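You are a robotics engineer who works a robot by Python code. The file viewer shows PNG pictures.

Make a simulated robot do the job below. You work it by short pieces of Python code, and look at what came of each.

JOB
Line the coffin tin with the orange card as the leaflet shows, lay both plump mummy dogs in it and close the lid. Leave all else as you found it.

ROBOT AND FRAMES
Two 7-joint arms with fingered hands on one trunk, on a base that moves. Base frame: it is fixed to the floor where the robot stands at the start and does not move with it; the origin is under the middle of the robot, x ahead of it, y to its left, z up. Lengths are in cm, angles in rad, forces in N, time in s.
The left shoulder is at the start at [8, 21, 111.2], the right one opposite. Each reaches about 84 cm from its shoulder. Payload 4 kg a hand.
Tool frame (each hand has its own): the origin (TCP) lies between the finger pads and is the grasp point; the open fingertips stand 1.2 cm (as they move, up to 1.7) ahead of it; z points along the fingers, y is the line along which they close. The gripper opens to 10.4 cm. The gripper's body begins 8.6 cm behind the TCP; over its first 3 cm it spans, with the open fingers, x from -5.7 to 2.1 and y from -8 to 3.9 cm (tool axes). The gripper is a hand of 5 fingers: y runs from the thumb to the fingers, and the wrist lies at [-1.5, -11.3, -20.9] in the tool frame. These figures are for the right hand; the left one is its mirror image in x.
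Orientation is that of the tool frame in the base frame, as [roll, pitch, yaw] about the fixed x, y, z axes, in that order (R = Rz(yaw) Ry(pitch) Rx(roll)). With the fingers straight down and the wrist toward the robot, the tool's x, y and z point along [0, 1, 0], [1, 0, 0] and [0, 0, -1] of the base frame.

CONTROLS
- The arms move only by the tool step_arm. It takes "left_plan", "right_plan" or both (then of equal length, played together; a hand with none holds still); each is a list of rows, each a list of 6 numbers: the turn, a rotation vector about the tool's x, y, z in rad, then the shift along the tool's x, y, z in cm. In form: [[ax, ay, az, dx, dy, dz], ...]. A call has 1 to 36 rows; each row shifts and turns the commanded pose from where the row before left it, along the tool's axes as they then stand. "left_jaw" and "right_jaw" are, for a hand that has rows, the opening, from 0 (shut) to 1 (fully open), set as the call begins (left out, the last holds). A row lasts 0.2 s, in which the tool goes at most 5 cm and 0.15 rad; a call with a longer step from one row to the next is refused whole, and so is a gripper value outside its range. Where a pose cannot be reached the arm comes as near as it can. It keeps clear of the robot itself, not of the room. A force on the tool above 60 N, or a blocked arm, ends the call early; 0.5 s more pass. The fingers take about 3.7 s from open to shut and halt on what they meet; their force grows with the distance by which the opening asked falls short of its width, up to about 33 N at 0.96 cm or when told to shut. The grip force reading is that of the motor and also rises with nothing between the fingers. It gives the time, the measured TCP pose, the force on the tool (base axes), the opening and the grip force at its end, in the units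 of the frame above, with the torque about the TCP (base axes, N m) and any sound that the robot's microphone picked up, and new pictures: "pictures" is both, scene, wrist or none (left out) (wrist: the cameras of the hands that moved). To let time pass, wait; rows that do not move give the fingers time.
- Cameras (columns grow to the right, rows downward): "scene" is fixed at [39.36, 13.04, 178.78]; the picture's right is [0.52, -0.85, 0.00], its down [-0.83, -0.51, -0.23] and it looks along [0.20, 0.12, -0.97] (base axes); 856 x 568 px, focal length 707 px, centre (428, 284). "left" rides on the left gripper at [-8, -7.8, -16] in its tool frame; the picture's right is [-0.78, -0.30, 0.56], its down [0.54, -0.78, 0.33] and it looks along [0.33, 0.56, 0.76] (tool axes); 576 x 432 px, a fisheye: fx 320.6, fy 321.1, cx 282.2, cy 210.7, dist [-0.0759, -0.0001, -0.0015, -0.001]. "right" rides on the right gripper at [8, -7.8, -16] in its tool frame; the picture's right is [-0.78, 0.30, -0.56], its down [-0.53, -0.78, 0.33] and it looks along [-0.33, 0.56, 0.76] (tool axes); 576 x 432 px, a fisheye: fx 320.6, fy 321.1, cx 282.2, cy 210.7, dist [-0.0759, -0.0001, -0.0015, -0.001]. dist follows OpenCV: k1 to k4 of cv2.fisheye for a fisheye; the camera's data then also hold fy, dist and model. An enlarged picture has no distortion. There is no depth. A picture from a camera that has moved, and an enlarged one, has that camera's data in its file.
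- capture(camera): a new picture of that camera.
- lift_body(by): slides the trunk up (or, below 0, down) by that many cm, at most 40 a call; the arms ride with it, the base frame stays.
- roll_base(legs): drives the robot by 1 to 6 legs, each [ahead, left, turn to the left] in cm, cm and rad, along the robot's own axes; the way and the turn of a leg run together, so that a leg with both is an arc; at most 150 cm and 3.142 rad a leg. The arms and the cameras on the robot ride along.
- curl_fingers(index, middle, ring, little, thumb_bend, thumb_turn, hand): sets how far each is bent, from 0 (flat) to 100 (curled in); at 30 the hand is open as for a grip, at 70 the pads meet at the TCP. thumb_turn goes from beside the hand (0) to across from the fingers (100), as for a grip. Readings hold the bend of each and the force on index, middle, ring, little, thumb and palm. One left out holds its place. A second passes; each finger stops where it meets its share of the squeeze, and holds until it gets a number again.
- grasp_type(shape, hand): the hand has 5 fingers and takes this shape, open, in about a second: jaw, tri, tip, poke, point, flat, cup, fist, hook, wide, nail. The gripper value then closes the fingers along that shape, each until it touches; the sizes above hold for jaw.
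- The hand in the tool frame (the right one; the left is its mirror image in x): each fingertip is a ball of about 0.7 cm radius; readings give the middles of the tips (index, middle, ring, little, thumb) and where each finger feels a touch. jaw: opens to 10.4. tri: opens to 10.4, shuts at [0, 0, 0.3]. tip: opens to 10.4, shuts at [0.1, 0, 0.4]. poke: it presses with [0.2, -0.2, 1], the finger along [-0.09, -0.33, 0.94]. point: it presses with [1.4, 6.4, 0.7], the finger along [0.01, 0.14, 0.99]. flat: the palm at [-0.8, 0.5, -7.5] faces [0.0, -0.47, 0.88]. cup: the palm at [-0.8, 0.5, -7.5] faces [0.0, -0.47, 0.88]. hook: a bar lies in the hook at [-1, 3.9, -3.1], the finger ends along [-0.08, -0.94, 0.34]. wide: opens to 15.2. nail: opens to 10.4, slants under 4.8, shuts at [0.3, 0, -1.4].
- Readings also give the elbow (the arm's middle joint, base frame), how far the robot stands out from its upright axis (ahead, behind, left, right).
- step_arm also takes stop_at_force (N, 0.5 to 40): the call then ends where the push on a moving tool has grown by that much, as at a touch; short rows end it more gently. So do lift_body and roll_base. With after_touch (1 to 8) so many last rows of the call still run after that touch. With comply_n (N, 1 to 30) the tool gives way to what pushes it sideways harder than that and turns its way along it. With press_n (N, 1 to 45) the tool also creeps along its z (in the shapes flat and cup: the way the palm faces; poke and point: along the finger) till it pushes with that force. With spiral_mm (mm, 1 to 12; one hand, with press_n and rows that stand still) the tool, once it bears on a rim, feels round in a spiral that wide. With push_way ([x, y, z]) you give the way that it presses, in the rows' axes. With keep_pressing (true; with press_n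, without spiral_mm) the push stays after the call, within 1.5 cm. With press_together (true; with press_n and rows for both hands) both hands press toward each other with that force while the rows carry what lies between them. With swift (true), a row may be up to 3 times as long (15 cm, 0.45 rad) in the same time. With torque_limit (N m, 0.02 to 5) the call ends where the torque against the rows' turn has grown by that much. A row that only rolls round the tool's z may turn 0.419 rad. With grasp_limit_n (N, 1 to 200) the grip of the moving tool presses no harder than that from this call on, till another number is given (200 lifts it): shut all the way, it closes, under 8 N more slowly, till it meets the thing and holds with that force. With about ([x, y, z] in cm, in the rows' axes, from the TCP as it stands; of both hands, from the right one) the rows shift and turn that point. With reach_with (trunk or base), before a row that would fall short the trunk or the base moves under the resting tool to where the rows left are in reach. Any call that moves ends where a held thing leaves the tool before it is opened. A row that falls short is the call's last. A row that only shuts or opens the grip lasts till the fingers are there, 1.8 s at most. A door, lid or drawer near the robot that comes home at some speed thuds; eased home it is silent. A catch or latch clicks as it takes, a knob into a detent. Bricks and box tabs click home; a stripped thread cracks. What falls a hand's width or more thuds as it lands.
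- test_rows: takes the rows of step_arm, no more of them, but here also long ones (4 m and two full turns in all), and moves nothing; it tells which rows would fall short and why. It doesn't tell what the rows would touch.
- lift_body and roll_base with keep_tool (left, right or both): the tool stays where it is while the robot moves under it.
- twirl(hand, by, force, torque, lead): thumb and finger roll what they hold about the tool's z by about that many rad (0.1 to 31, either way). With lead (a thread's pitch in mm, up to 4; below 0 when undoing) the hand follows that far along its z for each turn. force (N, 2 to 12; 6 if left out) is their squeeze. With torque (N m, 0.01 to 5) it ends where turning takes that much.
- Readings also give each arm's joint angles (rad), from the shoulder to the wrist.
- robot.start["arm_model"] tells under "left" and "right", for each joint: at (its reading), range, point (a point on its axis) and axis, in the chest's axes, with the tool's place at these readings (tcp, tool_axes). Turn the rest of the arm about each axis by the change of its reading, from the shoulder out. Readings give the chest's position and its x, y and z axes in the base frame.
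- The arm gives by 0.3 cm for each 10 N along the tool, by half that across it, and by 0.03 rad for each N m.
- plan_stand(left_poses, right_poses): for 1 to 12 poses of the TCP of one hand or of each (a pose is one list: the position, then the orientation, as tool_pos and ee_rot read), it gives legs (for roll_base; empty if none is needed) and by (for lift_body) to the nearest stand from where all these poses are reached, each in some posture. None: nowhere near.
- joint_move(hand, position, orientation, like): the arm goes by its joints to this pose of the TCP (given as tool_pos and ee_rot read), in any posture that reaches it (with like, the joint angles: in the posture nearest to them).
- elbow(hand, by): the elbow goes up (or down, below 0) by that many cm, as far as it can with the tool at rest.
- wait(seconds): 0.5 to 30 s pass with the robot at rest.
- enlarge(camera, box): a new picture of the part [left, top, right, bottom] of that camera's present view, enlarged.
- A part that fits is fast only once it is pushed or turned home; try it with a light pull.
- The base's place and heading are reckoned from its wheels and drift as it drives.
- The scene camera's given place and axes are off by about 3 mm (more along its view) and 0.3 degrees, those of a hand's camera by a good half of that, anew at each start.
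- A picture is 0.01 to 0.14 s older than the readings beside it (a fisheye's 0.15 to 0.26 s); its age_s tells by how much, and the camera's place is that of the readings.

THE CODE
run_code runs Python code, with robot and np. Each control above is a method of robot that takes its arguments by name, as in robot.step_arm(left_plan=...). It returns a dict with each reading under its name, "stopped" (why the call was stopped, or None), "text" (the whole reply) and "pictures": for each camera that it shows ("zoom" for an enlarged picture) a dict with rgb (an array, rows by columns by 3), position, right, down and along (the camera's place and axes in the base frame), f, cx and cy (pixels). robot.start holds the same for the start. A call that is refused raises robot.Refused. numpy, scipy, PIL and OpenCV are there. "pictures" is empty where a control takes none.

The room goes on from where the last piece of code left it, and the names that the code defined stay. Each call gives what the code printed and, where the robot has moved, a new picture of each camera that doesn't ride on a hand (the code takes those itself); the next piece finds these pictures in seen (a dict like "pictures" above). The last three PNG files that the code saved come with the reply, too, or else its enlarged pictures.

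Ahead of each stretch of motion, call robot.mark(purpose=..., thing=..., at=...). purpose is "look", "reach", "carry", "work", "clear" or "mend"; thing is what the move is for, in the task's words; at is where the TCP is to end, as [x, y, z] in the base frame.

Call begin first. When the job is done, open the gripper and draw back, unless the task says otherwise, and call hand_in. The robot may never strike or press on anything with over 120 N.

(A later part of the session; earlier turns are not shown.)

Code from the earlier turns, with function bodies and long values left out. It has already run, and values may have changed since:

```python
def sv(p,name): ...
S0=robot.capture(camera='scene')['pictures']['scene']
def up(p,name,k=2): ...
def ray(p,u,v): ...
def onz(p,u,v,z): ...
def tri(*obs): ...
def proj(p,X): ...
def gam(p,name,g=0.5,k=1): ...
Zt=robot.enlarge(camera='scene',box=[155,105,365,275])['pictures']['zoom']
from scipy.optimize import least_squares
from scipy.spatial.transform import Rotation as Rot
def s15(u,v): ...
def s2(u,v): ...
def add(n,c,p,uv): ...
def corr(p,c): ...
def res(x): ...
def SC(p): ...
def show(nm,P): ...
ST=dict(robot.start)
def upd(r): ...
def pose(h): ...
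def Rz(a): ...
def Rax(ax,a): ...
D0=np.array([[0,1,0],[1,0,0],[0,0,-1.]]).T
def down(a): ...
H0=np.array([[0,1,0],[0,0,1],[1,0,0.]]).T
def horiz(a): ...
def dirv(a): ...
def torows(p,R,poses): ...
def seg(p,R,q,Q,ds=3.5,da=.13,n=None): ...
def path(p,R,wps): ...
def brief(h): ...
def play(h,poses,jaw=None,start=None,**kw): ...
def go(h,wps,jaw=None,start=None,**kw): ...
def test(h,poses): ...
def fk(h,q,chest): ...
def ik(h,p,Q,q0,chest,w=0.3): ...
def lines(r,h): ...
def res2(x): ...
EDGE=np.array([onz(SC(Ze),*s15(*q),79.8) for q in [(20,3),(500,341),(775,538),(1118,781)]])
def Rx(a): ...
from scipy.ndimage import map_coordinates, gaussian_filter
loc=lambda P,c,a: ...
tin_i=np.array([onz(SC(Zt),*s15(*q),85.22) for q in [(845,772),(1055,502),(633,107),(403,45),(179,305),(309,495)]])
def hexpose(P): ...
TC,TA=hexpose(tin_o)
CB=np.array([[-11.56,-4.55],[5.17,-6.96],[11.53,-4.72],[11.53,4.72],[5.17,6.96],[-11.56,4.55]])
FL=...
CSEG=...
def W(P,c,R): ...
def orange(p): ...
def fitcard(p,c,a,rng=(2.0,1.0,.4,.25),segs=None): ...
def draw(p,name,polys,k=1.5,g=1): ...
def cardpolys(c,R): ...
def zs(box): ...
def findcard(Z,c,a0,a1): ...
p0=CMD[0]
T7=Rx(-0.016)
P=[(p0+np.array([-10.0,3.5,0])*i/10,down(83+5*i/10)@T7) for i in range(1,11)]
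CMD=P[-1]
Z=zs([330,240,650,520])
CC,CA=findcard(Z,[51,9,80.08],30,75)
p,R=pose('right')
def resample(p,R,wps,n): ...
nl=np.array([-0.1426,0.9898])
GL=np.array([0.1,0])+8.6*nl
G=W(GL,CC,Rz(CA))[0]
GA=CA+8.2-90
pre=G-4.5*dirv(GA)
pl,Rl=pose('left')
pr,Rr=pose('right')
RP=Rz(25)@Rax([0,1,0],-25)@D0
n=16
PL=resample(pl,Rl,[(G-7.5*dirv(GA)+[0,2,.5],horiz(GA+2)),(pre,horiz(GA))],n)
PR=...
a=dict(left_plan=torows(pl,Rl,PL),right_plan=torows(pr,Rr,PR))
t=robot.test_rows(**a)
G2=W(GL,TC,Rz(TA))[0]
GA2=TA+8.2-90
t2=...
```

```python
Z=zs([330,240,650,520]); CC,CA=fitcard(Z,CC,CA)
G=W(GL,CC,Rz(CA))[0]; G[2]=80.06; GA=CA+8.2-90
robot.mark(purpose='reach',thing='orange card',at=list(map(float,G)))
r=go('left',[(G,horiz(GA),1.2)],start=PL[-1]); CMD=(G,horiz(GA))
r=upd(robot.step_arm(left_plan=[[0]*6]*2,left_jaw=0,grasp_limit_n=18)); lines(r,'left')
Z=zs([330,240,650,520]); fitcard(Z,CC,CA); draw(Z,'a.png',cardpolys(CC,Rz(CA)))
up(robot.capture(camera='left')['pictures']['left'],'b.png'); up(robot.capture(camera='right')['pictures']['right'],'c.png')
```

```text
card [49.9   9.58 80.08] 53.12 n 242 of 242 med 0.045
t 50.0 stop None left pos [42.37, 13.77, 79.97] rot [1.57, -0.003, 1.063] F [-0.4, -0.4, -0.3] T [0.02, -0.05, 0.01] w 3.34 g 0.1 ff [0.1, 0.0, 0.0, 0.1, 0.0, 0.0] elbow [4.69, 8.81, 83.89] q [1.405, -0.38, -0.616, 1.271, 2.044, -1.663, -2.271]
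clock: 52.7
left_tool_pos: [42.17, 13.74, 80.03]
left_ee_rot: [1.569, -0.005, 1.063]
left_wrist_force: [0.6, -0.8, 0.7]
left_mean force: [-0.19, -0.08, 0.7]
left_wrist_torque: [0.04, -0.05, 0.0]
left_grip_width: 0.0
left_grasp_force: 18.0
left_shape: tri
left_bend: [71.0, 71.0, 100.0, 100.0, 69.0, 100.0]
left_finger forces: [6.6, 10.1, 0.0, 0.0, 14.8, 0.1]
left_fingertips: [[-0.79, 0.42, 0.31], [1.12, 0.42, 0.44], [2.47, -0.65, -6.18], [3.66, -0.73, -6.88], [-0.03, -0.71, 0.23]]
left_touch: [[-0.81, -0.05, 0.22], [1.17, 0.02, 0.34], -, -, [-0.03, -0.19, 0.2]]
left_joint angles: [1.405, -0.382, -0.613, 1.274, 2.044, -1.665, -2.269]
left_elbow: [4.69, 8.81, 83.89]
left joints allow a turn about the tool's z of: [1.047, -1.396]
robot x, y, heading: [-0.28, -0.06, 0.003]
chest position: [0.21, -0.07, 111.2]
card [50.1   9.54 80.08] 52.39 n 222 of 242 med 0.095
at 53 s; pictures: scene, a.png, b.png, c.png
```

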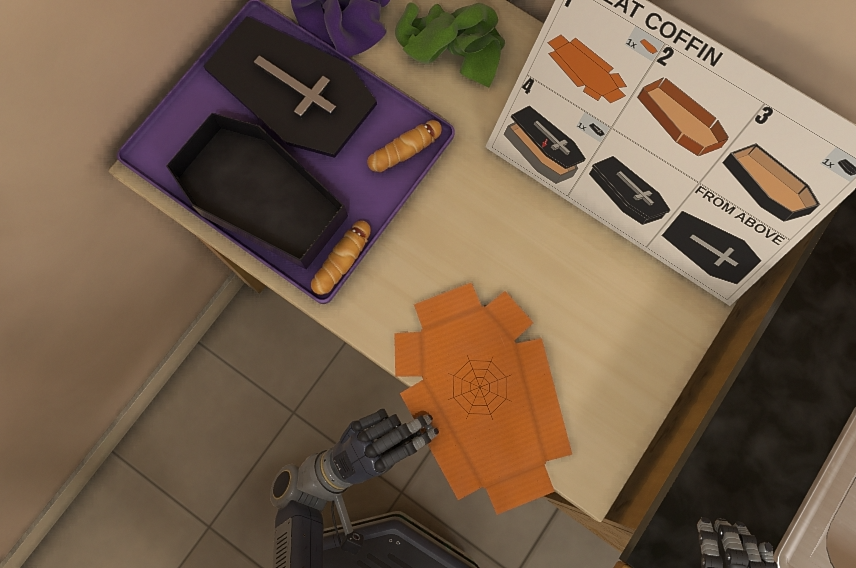

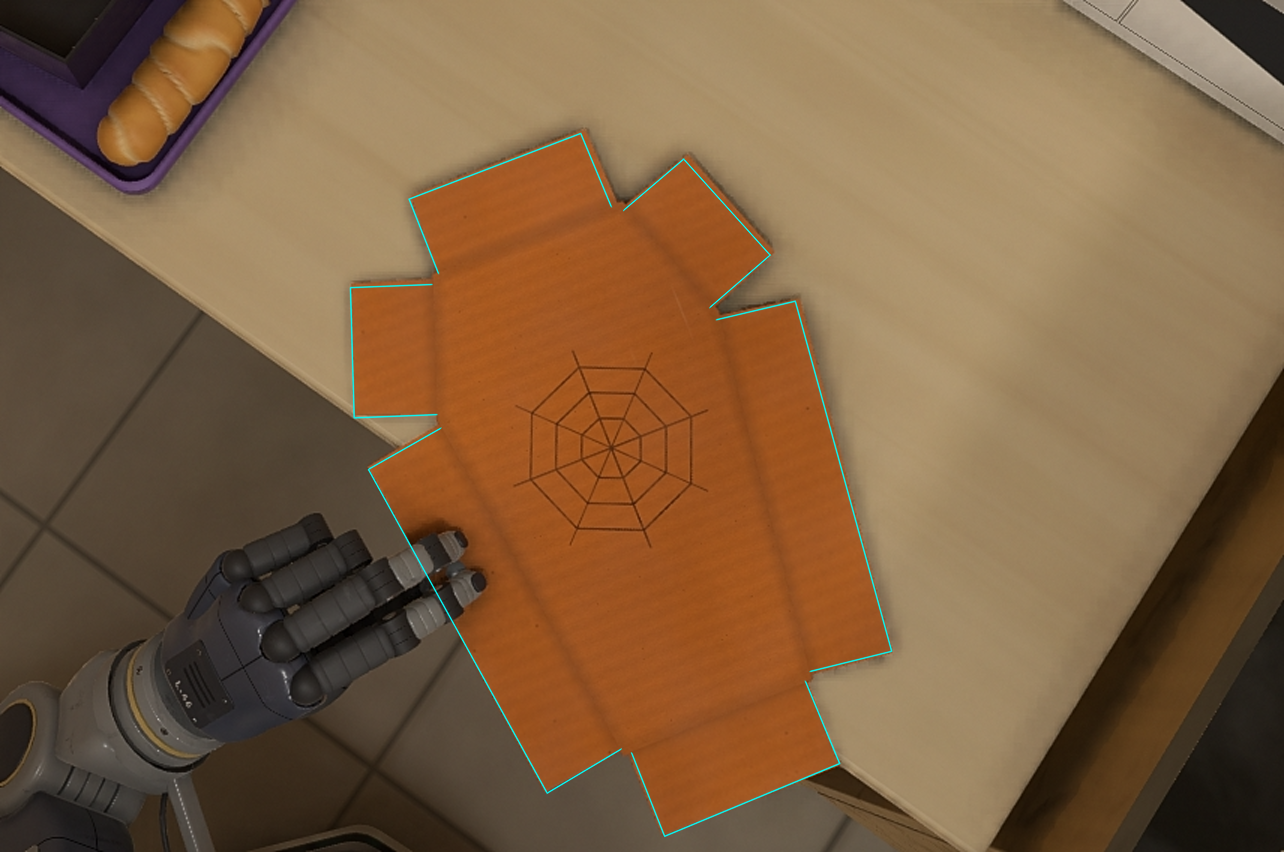

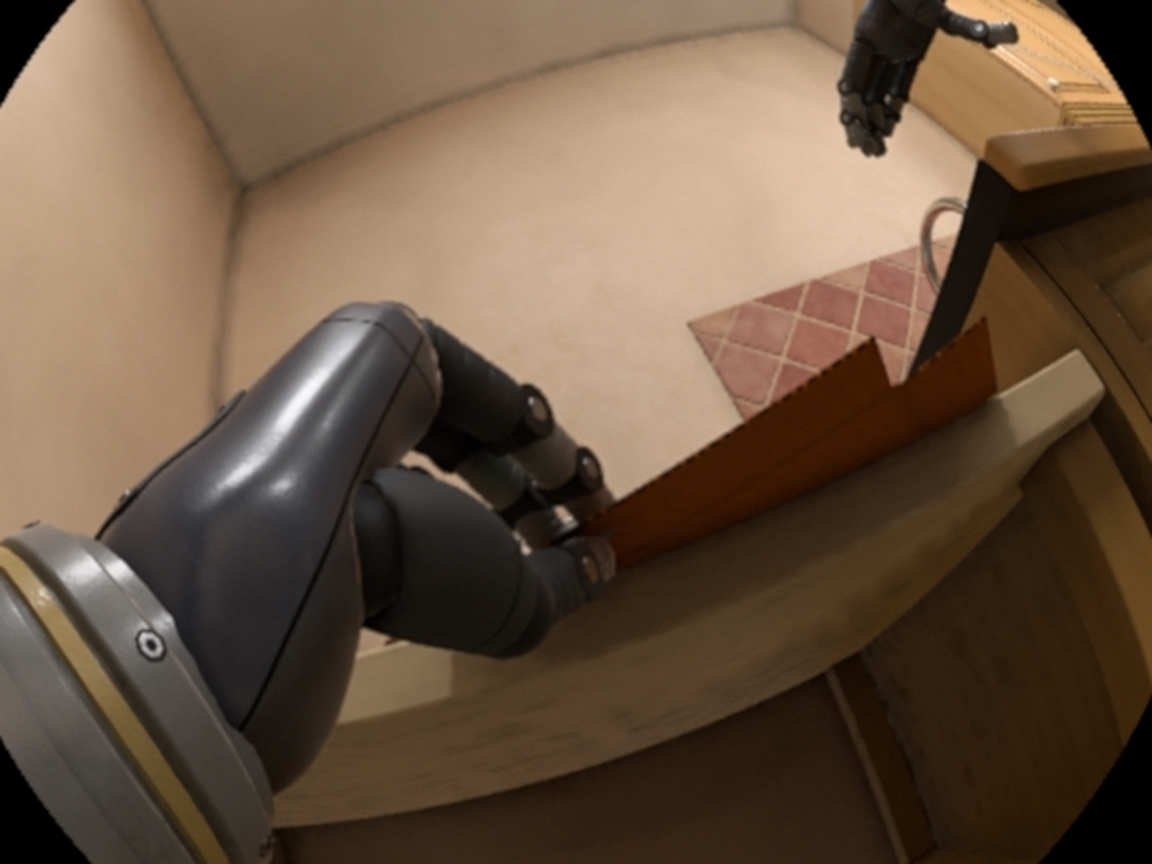

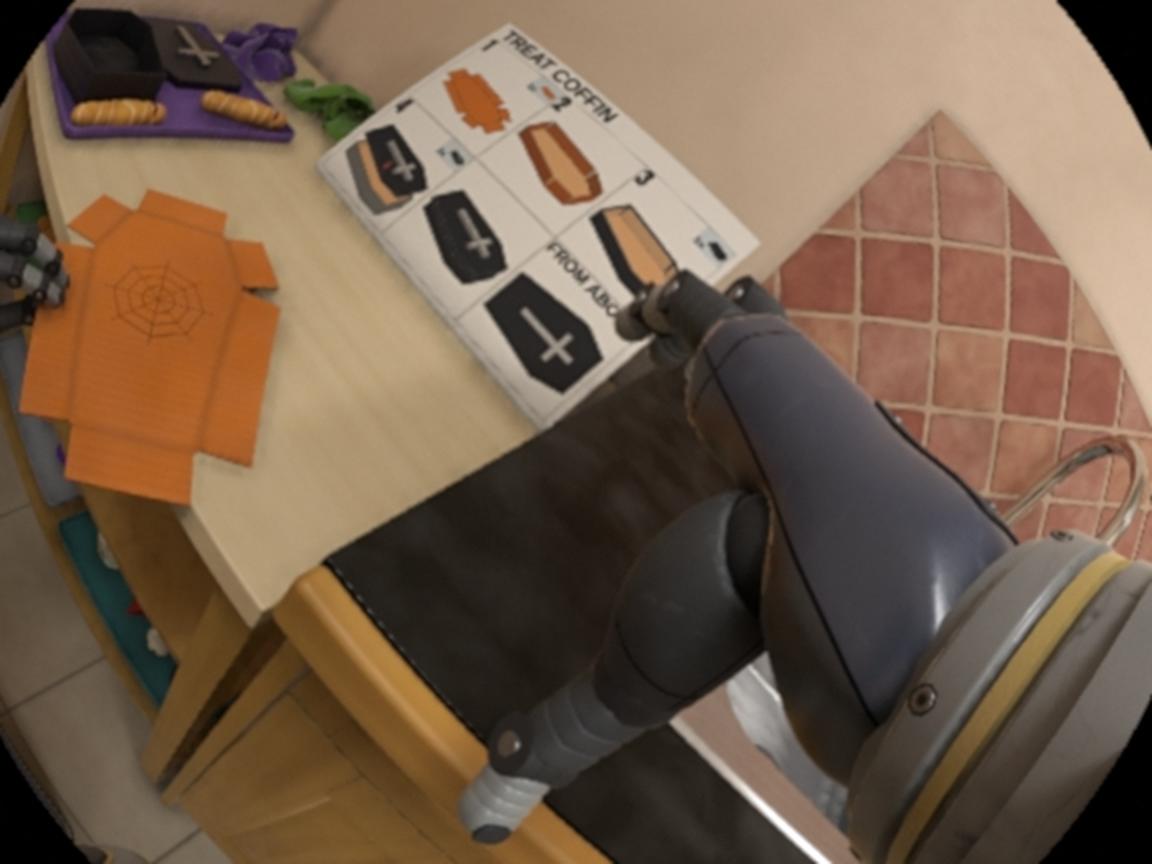

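```python
robot.mark(purpose='carry',thing='orange card',at=[49.1,51.4,85.4])
r=go('left',[(G+[0,0,2],horiz(GA),.7),(G+[1.5,3,9.5],horiz(GA+4),2)],start=CMD); CMD=(G+[1.5,3,9.5],horiz(GA+4))
def zh(h,X,m=40):
    p=robot.capture(camera=h)['pictures'][h]; uv=proj(p,X)
    b=[max(0,int(uv[:,0].min()-m)),max(0,int(uv[:,1].min()-m)),min(576,int(uv[:,0].max()+m)),min(432,int(uv[:,1].max()+m))]
    return robot.enlarge(camera=h,box=b)['pictures']['zoom']
def zsx(X,m=12):
    uv=proj(SC(S0),X); return zs([max(0,int(uv[:,0].min()-m)),max(0,int(uv[:,1].min()-m)),min(856,int(uv[:,0].max()+m)),min(568,int(uv[:,1].max()+m))])
def fit6(ps,c,R,rng=(2.5,1.5,.8,.4,.25),segs=None):
    Ms=[orange(p) for p in ps];c=np.array(c,float);S=[];N=[]
    for s,e in (segs or CSEG):
        L=np.linalg.norm(e-s);d=(e-s)/L
        for t in np.arange(.4,L-.3,.4): S.append(s+d*t);N.append([d[1],-d[0]])
    S=np.array(S);N=np.array(N)
    for g in rng:
        ts=np.linspace(-g,g,81);I=[];O=[];D=[]
        for p,M in zip(ps,Ms):
            for i,(s,n) in enumerate(zip(S,N)):
                X=W(s+ts[:,None]*n,c,R);uv=proj(p,X)
                if uv.min()<1 or uv[:,0].max()>M.shape[1]-2 or uv[:,1].max()>M.shape[0]-2: continue
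                v=map_coordinates(M,[uv[:,1],uv[:,0]],order=1);k=np.where((v[:-1]>.17)&(v[1:]<=.17))[0]
                if len(k): k=k[np.argmin(abs(k-40))];w=(v[k]-.17)/(v[k]-v[k+1]);I.append(i);O.append(p['position']);D.append(X[k]*(1-w)+X[k+1]*w-p['position'])
        O=np.array(O);D=np.array(D)
        def fn(q):
            Q=Rot.from_rotvec(q[3:]).as_matrix()@R;o=(O-q[:3])@Q;d=D@Q;X=o-d*(o[:,2]/d[:,2])[:,None]
            return ((X[:,:2]-S[I])*N[I]).sum(1)
        s_=least_squares(fn,np.r_[c,0,0,0],loss='cauchy',f_scale=g/6);c=s_.x[:3];R=Rot.from_rotvec(s_.x[3:]).as_matrix()@R
    print('card6',c,Rot.from_matrix(R).as_euler('xyz',degrees=True),'n',len(I),'med',np.median(abs(s_.fun)).round(3));return c,R
OUT=np.array([q for f_ in FL for q in f_])
cg=CMD[0]+Rz(4)@(CC-G); Rg=Rz(CA+4)
Z=zsx(W(OUT,cg,Rg),20); ZR=zh('right',W(OUT,cg,Rg),15)
c6,R6=fit6([Z,ZR],cg,Rg); print(cg)
draw(Z,'a.png',cardpolys(c6,R6)); draw(ZR,'b.png',cardpolys(c6,R6),k=2); print(ST['left_fingertips'])
```

```text
t 54.7 stop None left pos [43.66, 16.73, 89.69] rot [1.568, -0.003, 1.135] F [-0.6, 0.4, -1.3] T [-0.03, 0.03, 0.02] w 0.02 g 18.1 ff [8.7, 8.2, 0.1, 0.1, 17.0, 0.0] elbow [4.23, 6.62, 85.14] q [1.395, -0.464, -0.614, 1.655, 2.032, -1.463, -2.042]
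card6 [51.62 13.22 88.22] [ 5.86  2.82 58.45] n 352 med 0.042
[51.68 13.11 89.58]
[[-0.96, 0.35, 0.31], [1.05, 0.3, 0.33], [2.5, -0.43, -6.54], [3.68, -0.64, -7.0], [-0.03, -0.71, 0.23]]
at 55 s; pictures: scene, a.png, b.png
```

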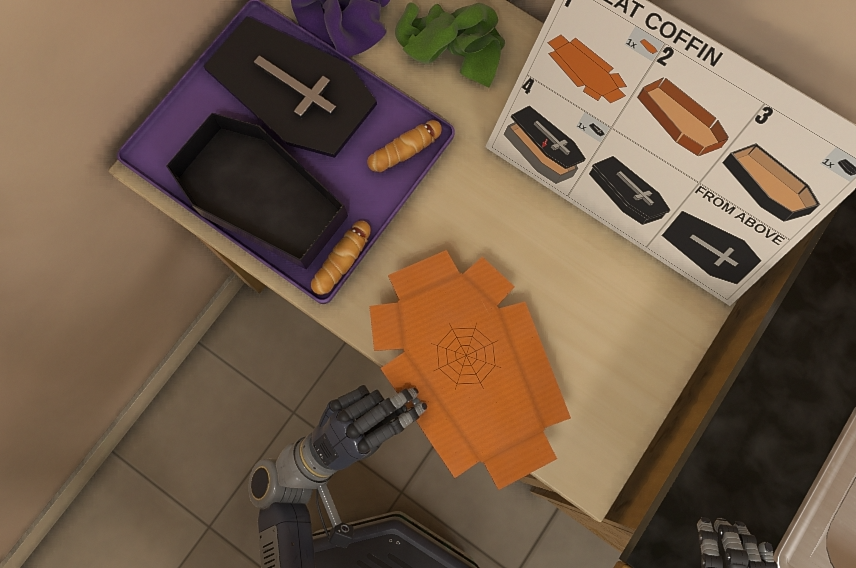

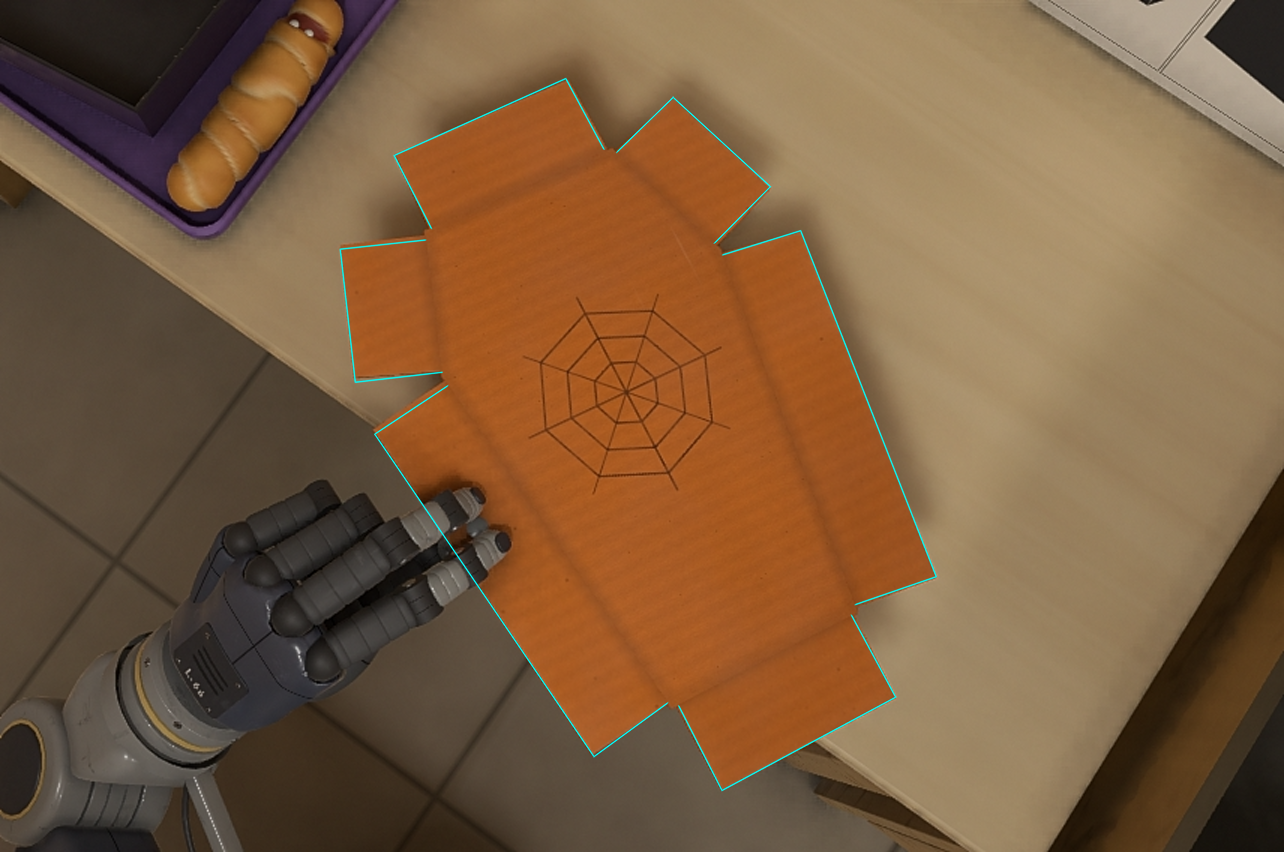

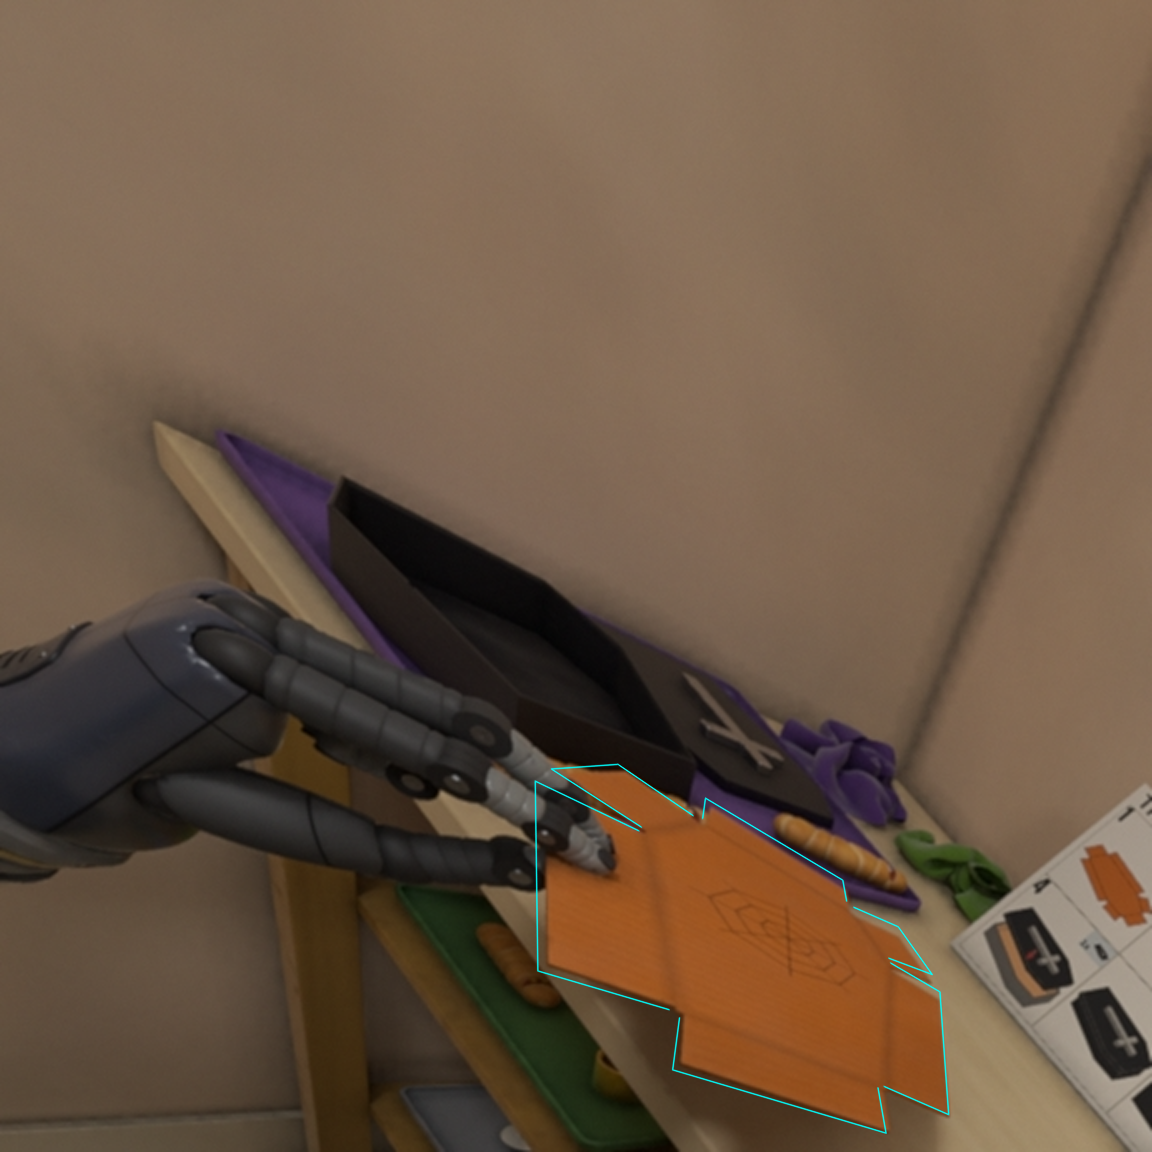

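```python
p,R=pose('left')
rel=(p-c6)@R6; print('TCP in card',rel)
def hz(a,up=0): return Rz(a)@Rax([0,1,0],-up)@H0
G2=W(rel[:2],TC,Rz(TA))[0]; GA2=TA-82.8; print(G2,GA2)
G2[2]=85.3
robot.mark(purpose='carry',thing='orange card',at=list(map(float,G2)))
P=path(*CMD,[(CMD[0]+[.5,5,1.5],hz(GA+8,3),2),(G2+[-.3,-5,5.5],hz(GA2-3,4),2.2),(G2+[0,0,3.8],hz(GA2,4),1.5),(G2+[0,0,2.0],hz(GA2,4),1)])
t=test('left',P)
if 'every row' in t['text']:
    r=play('left',P,start=CMD); CMD=P[-1]
    cg=np.r_[TC[:2],86.5]; Rg=Rz(TA)
    Z=zsx(W(OUT,cg,Rg),15); ZR=zh('right',W(OUT,cg,Rg),6)
    c6,R6=fit6([Z],cg,Rg,(1.5,.8,.4,.25)); print(TC,TA)
    draw(Z,'a.png',cardpolys(c6,R6)+[(tin_i,(0,255,0),True)],g=.7); draw(ZR,'b.png',[],k=2,g=.7); print(ST['left_fingertips'])
    gam(robot.capture(camera='left')['pictures']['left'],'c.png',g=.6,k=2)
```

```text
TCP in card [-1.25  8.72  0.52]
[48.89 51.27 85.22] 3.3112621519443195
every row is in reach
left fingertips at the last pose, as now bent (base frame): [[49.1, 50.3, 87.7], [49.1, 52.4, 87.6], [42.2, 53.4, 86.4], [41.6, 54.6, 86.2], [49.1, 51.3, 86.6]]
t 59.8 stop None left pos [48.84, 51.18, 87.41] rot [1.502, -0.001, 1.625] F [0.0, 0.6, -0.1] T [-0.03, 0.01, -0.01] w 0.07 g 17.5 ff [8.4, 8.3, 0.0, 0.0, 16.5, 0.0] elbow [10.1, 29.15, 82.21] q [1.215, 0.34, -0.377, 0.927, 2.648, -1.302, -2.316]
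card6 [57.27 51.84 87.67] [ 3.35  4.21 86.3 ] n 185 med 0.026
[57.68 51.92 85.22] 86.11126215194432
[[-0.68, 0.44, 0.35], [1.05, 0.3, 0.33], [2.5, -0.43, -6.54], [3.68, -0.64, -7.0], [0.08, -0.67, 0.24]]
at 60 s; pictures: scene, a.png, b.png, c.png
```

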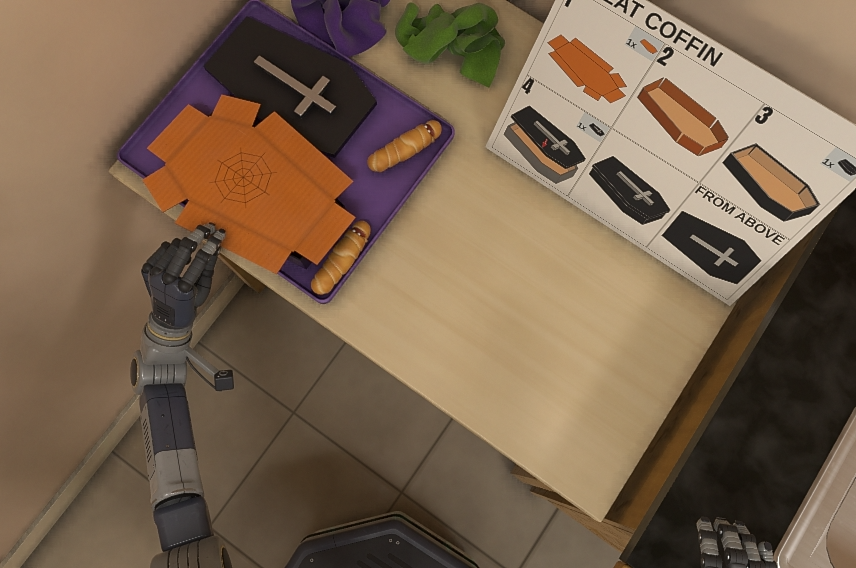

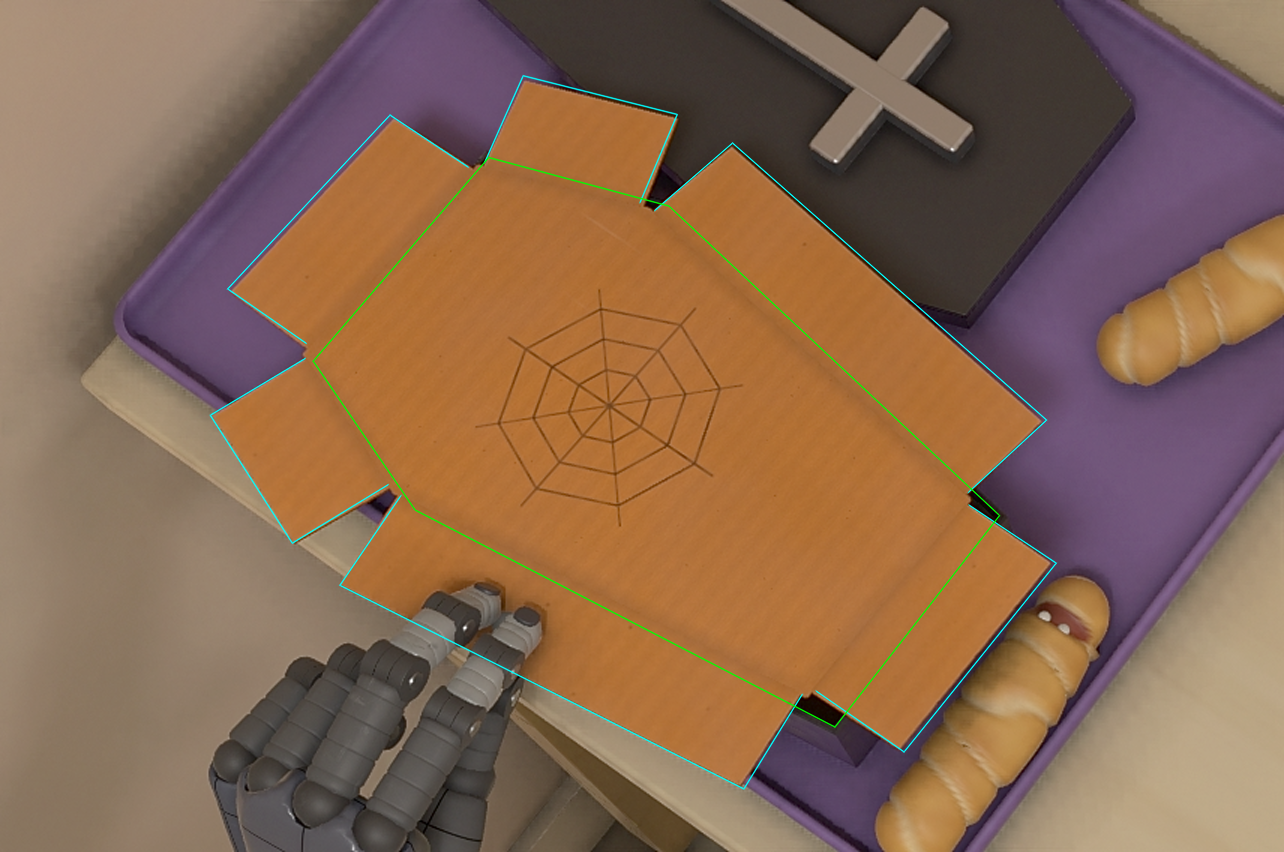

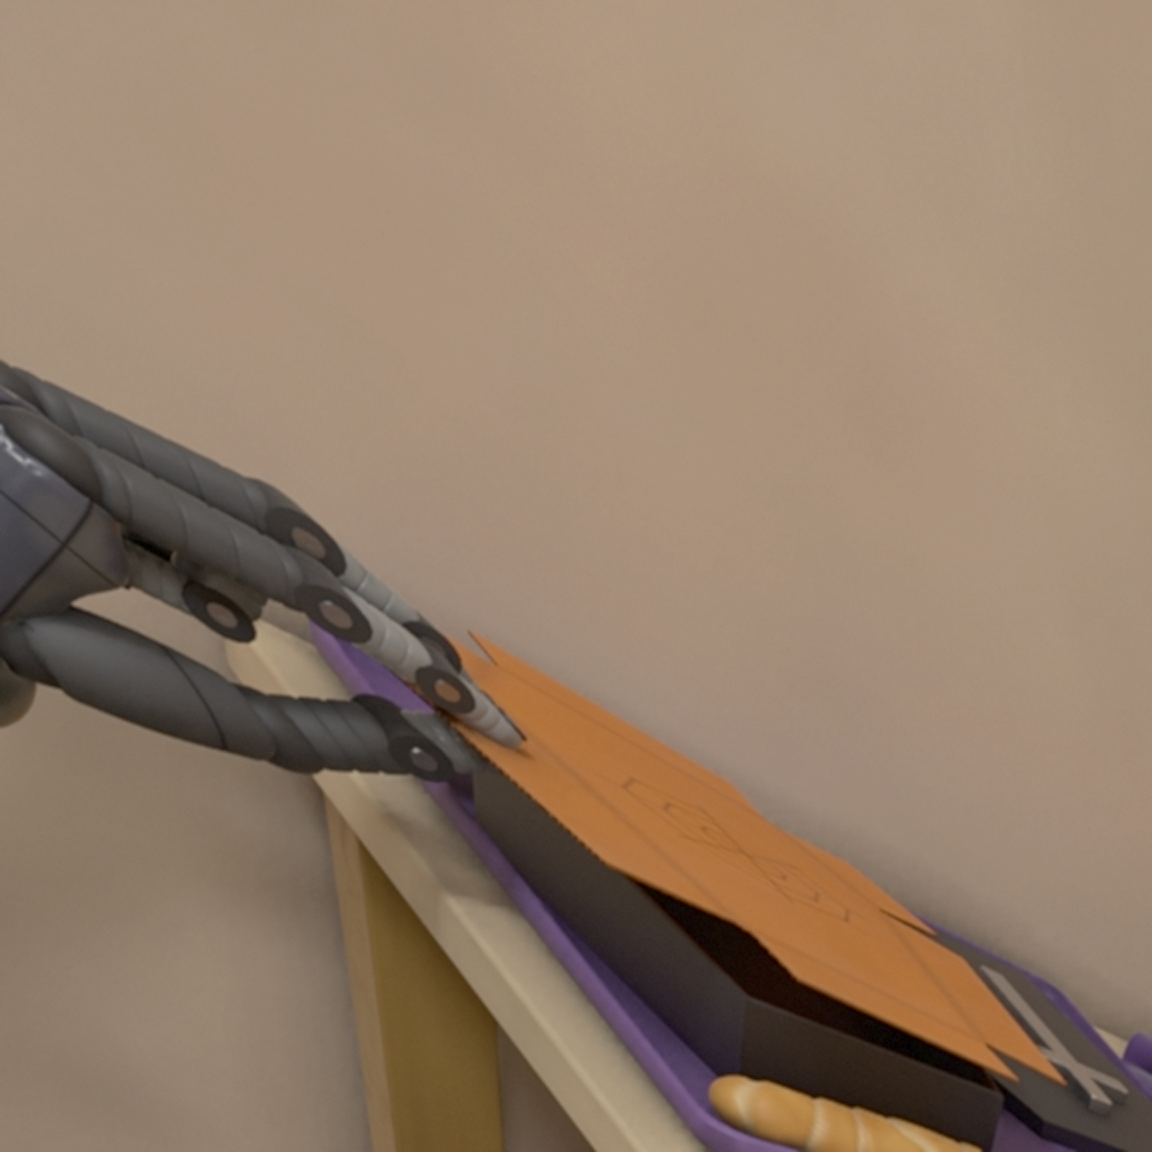

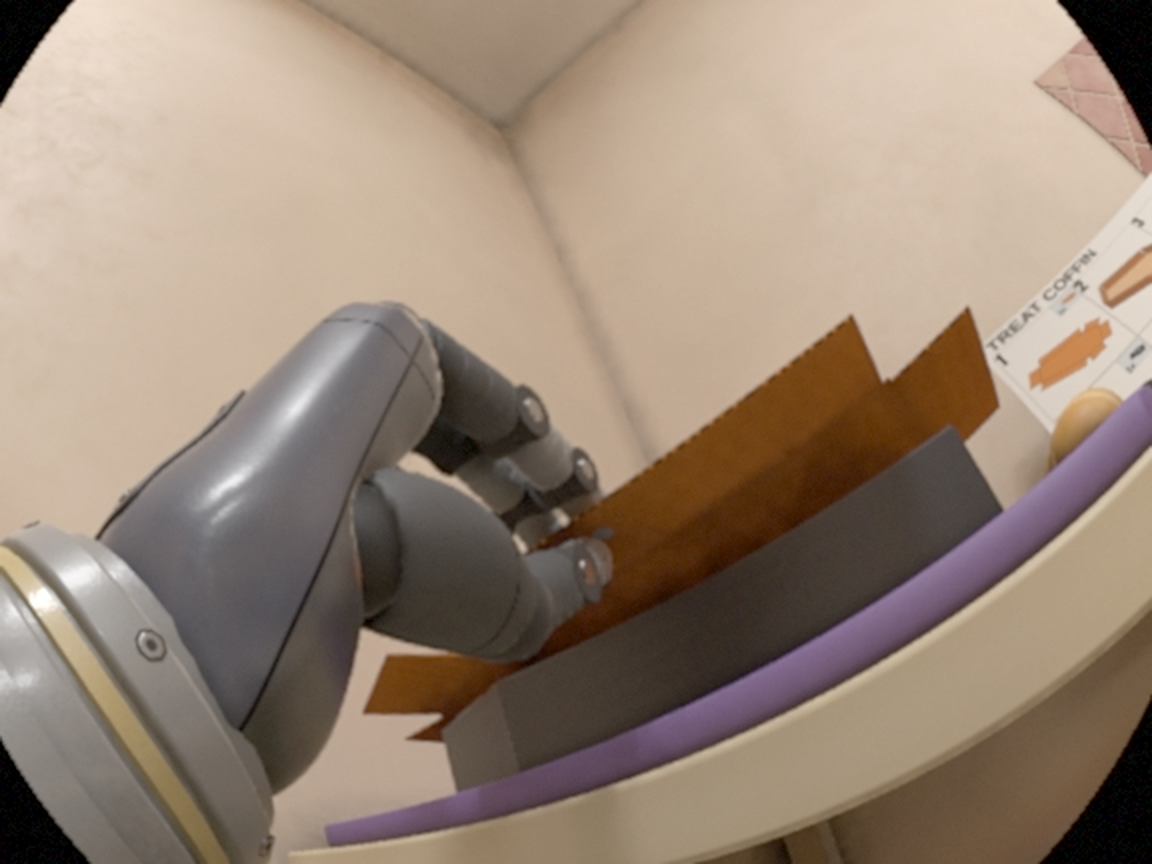

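```python
P=path(*CMD,[(G2+[0,0,.12],hz(GA2,1),.5)])
r=play('left',P,start=CMD,stop_at_force=3); CMD=P[-1] if r['stopped'] is None else pose('left')
def lum(p): return gaussian_filter(p['rgb'].astype(float)@[.299,.587,.114],0.7)
def fitedge(p,c,a,segs,rng=(.6,.3,.15),scale=False,g_=1.0,minG=1.0):
    M=255*(lum(p)/255)**g_;c=np.array(c,float);S=[];N=[];K=[];sc=1.
    for j,(s,e) in enumerate(segs):
        L=np.linalg.norm(e-s);d=(e-s)/L
        for t in np.arange(.4,L-.3,.25): S.append(s+d*t);N.append([d[1],-d[0]]);K.append(j)
    S=np.array(S);N=np.array(N);K=np.array(K)
    for g in rng:
        ts=np.arange(-g,g,.01);I=[];XX=[]
        for i,(s,n) in enumerate(zip(S,N)):
            X=W(s*sc+ts[:,None]*n,c,Rz(a));uv=proj(p,X)
            if uv.min()<1 or uv[:,0].max()>M.shape[1]-2 or uv[:,1].max()>M.shape[0]-2: continue
            v=map_coordinates(M,[uv[:,1],uv[:,0]],order=1);G_=abs(gaussian_filter(v,2,order=1,mode='nearest'));k=np.argmax(G_)
            if G_[k]>minG*.3: I.append(i);XX.append(X[k])
        XX=np.array(XX)
        fn=lambda q:((loc(XX,np.r_[q[:2],c[2]],q[2])-S[I]*(q[3] if scale else 1))*N[I]).sum(1)
        s_=least_squares(fn,[c[0],c[1],a,sc],loss='cauchy',f_scale=g/5);c[:2]=s_.x[:2];a=s_.x[2];sc=s_.x[3] if scale else 1.
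    print('fit',np.round(c,3).tolist(),round(a,2),'sc',round(sc,4),'n',len(I),'/',len(S),'med',np.median(abs(s_.fun)).round(3),[round(float(np.median(s_.fun[K[I]==j])),2) if (K[I]==j).any() else None for j in range(len(segs))]);return c,a
Z=zsx(W(OUT,TC,Rz(TA)),8)
CC,CA=fitedge(Z,np.r_[TC[:2],85.3],TA,CSEG); fitedge(Z,CC,CA,CSEG,scale=True)
print('card in tin',loc(CC,TC,TA),CA-TA)
draw(Z,'a.png',cardpolys(CC,Rz(CA))+[(tin_i,(0,255,0),True),(W(CB,CC,Rz(CA)),(0,0,255),True)],g=.6)
gam(zh('right',W(OUT,TC,Rz(TA)),6),'b.png',g=.7,k=2)
TO=np.array([[-12.0,-4.94],[5.25,-7.45],[12.0,-5.07],[12.0,5.07],[5.25,7.45],[-12.0,4.94]])
TI=np.array([[-11.83,-4.79],[5.23,-7.28],[11.83,-4.94],[11.83,4.94],[5.23,7.28],[-11.83,4.79]])
draw(SC(Zt),'c.png',[(W(TO,TC,Rz(TA)),(0,255,0),True)],g=.5,k=2)
```

```text
t 61.1 stop None left pos [48.72, 51.15, 85.57] rot [1.551, -0.004, 1.625] F [0.3, -1.1, 1.2] T [0.01, -0.03, 0.0] w 0.08 g 17.6 ff [7.1, 10.5, 0.1, 0.0, 16.6, 0.0] elbow [10.08, 28.81, 82.41] q [1.23, 0.333, -0.377, 0.913, 2.601, -1.297, -2.309]
fit [57.428, 52.315, 85.3] 85.58 sc 1.0 n 387 / 389 med 0.069 [0.12, 0.1, 0.03, 0.14, 0.01, 0.06, 0.07, -0.0, 0.07, 0.04, 0.01, 0.12, 0.02, 0.1, 0.13, 0.07, 0.12, 0.12]
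fit [57.372, 52.274, 85.3] 85.56 sc 1.0052 n 388 / 389 med 0.023 [0.04, -0.02, 0.07, 0.03, 0.0, 0.09, 0.07, -0.0, 0.07, 0.07, -0.03, 0.11, 0.03, 0.01, 0.07, 0.08, 0.01, 0.03]
card in tin [[0.38 0.27]] -0.5311537595219136
at 61 s; pictures: scene, a.png, b.png, c.png
```

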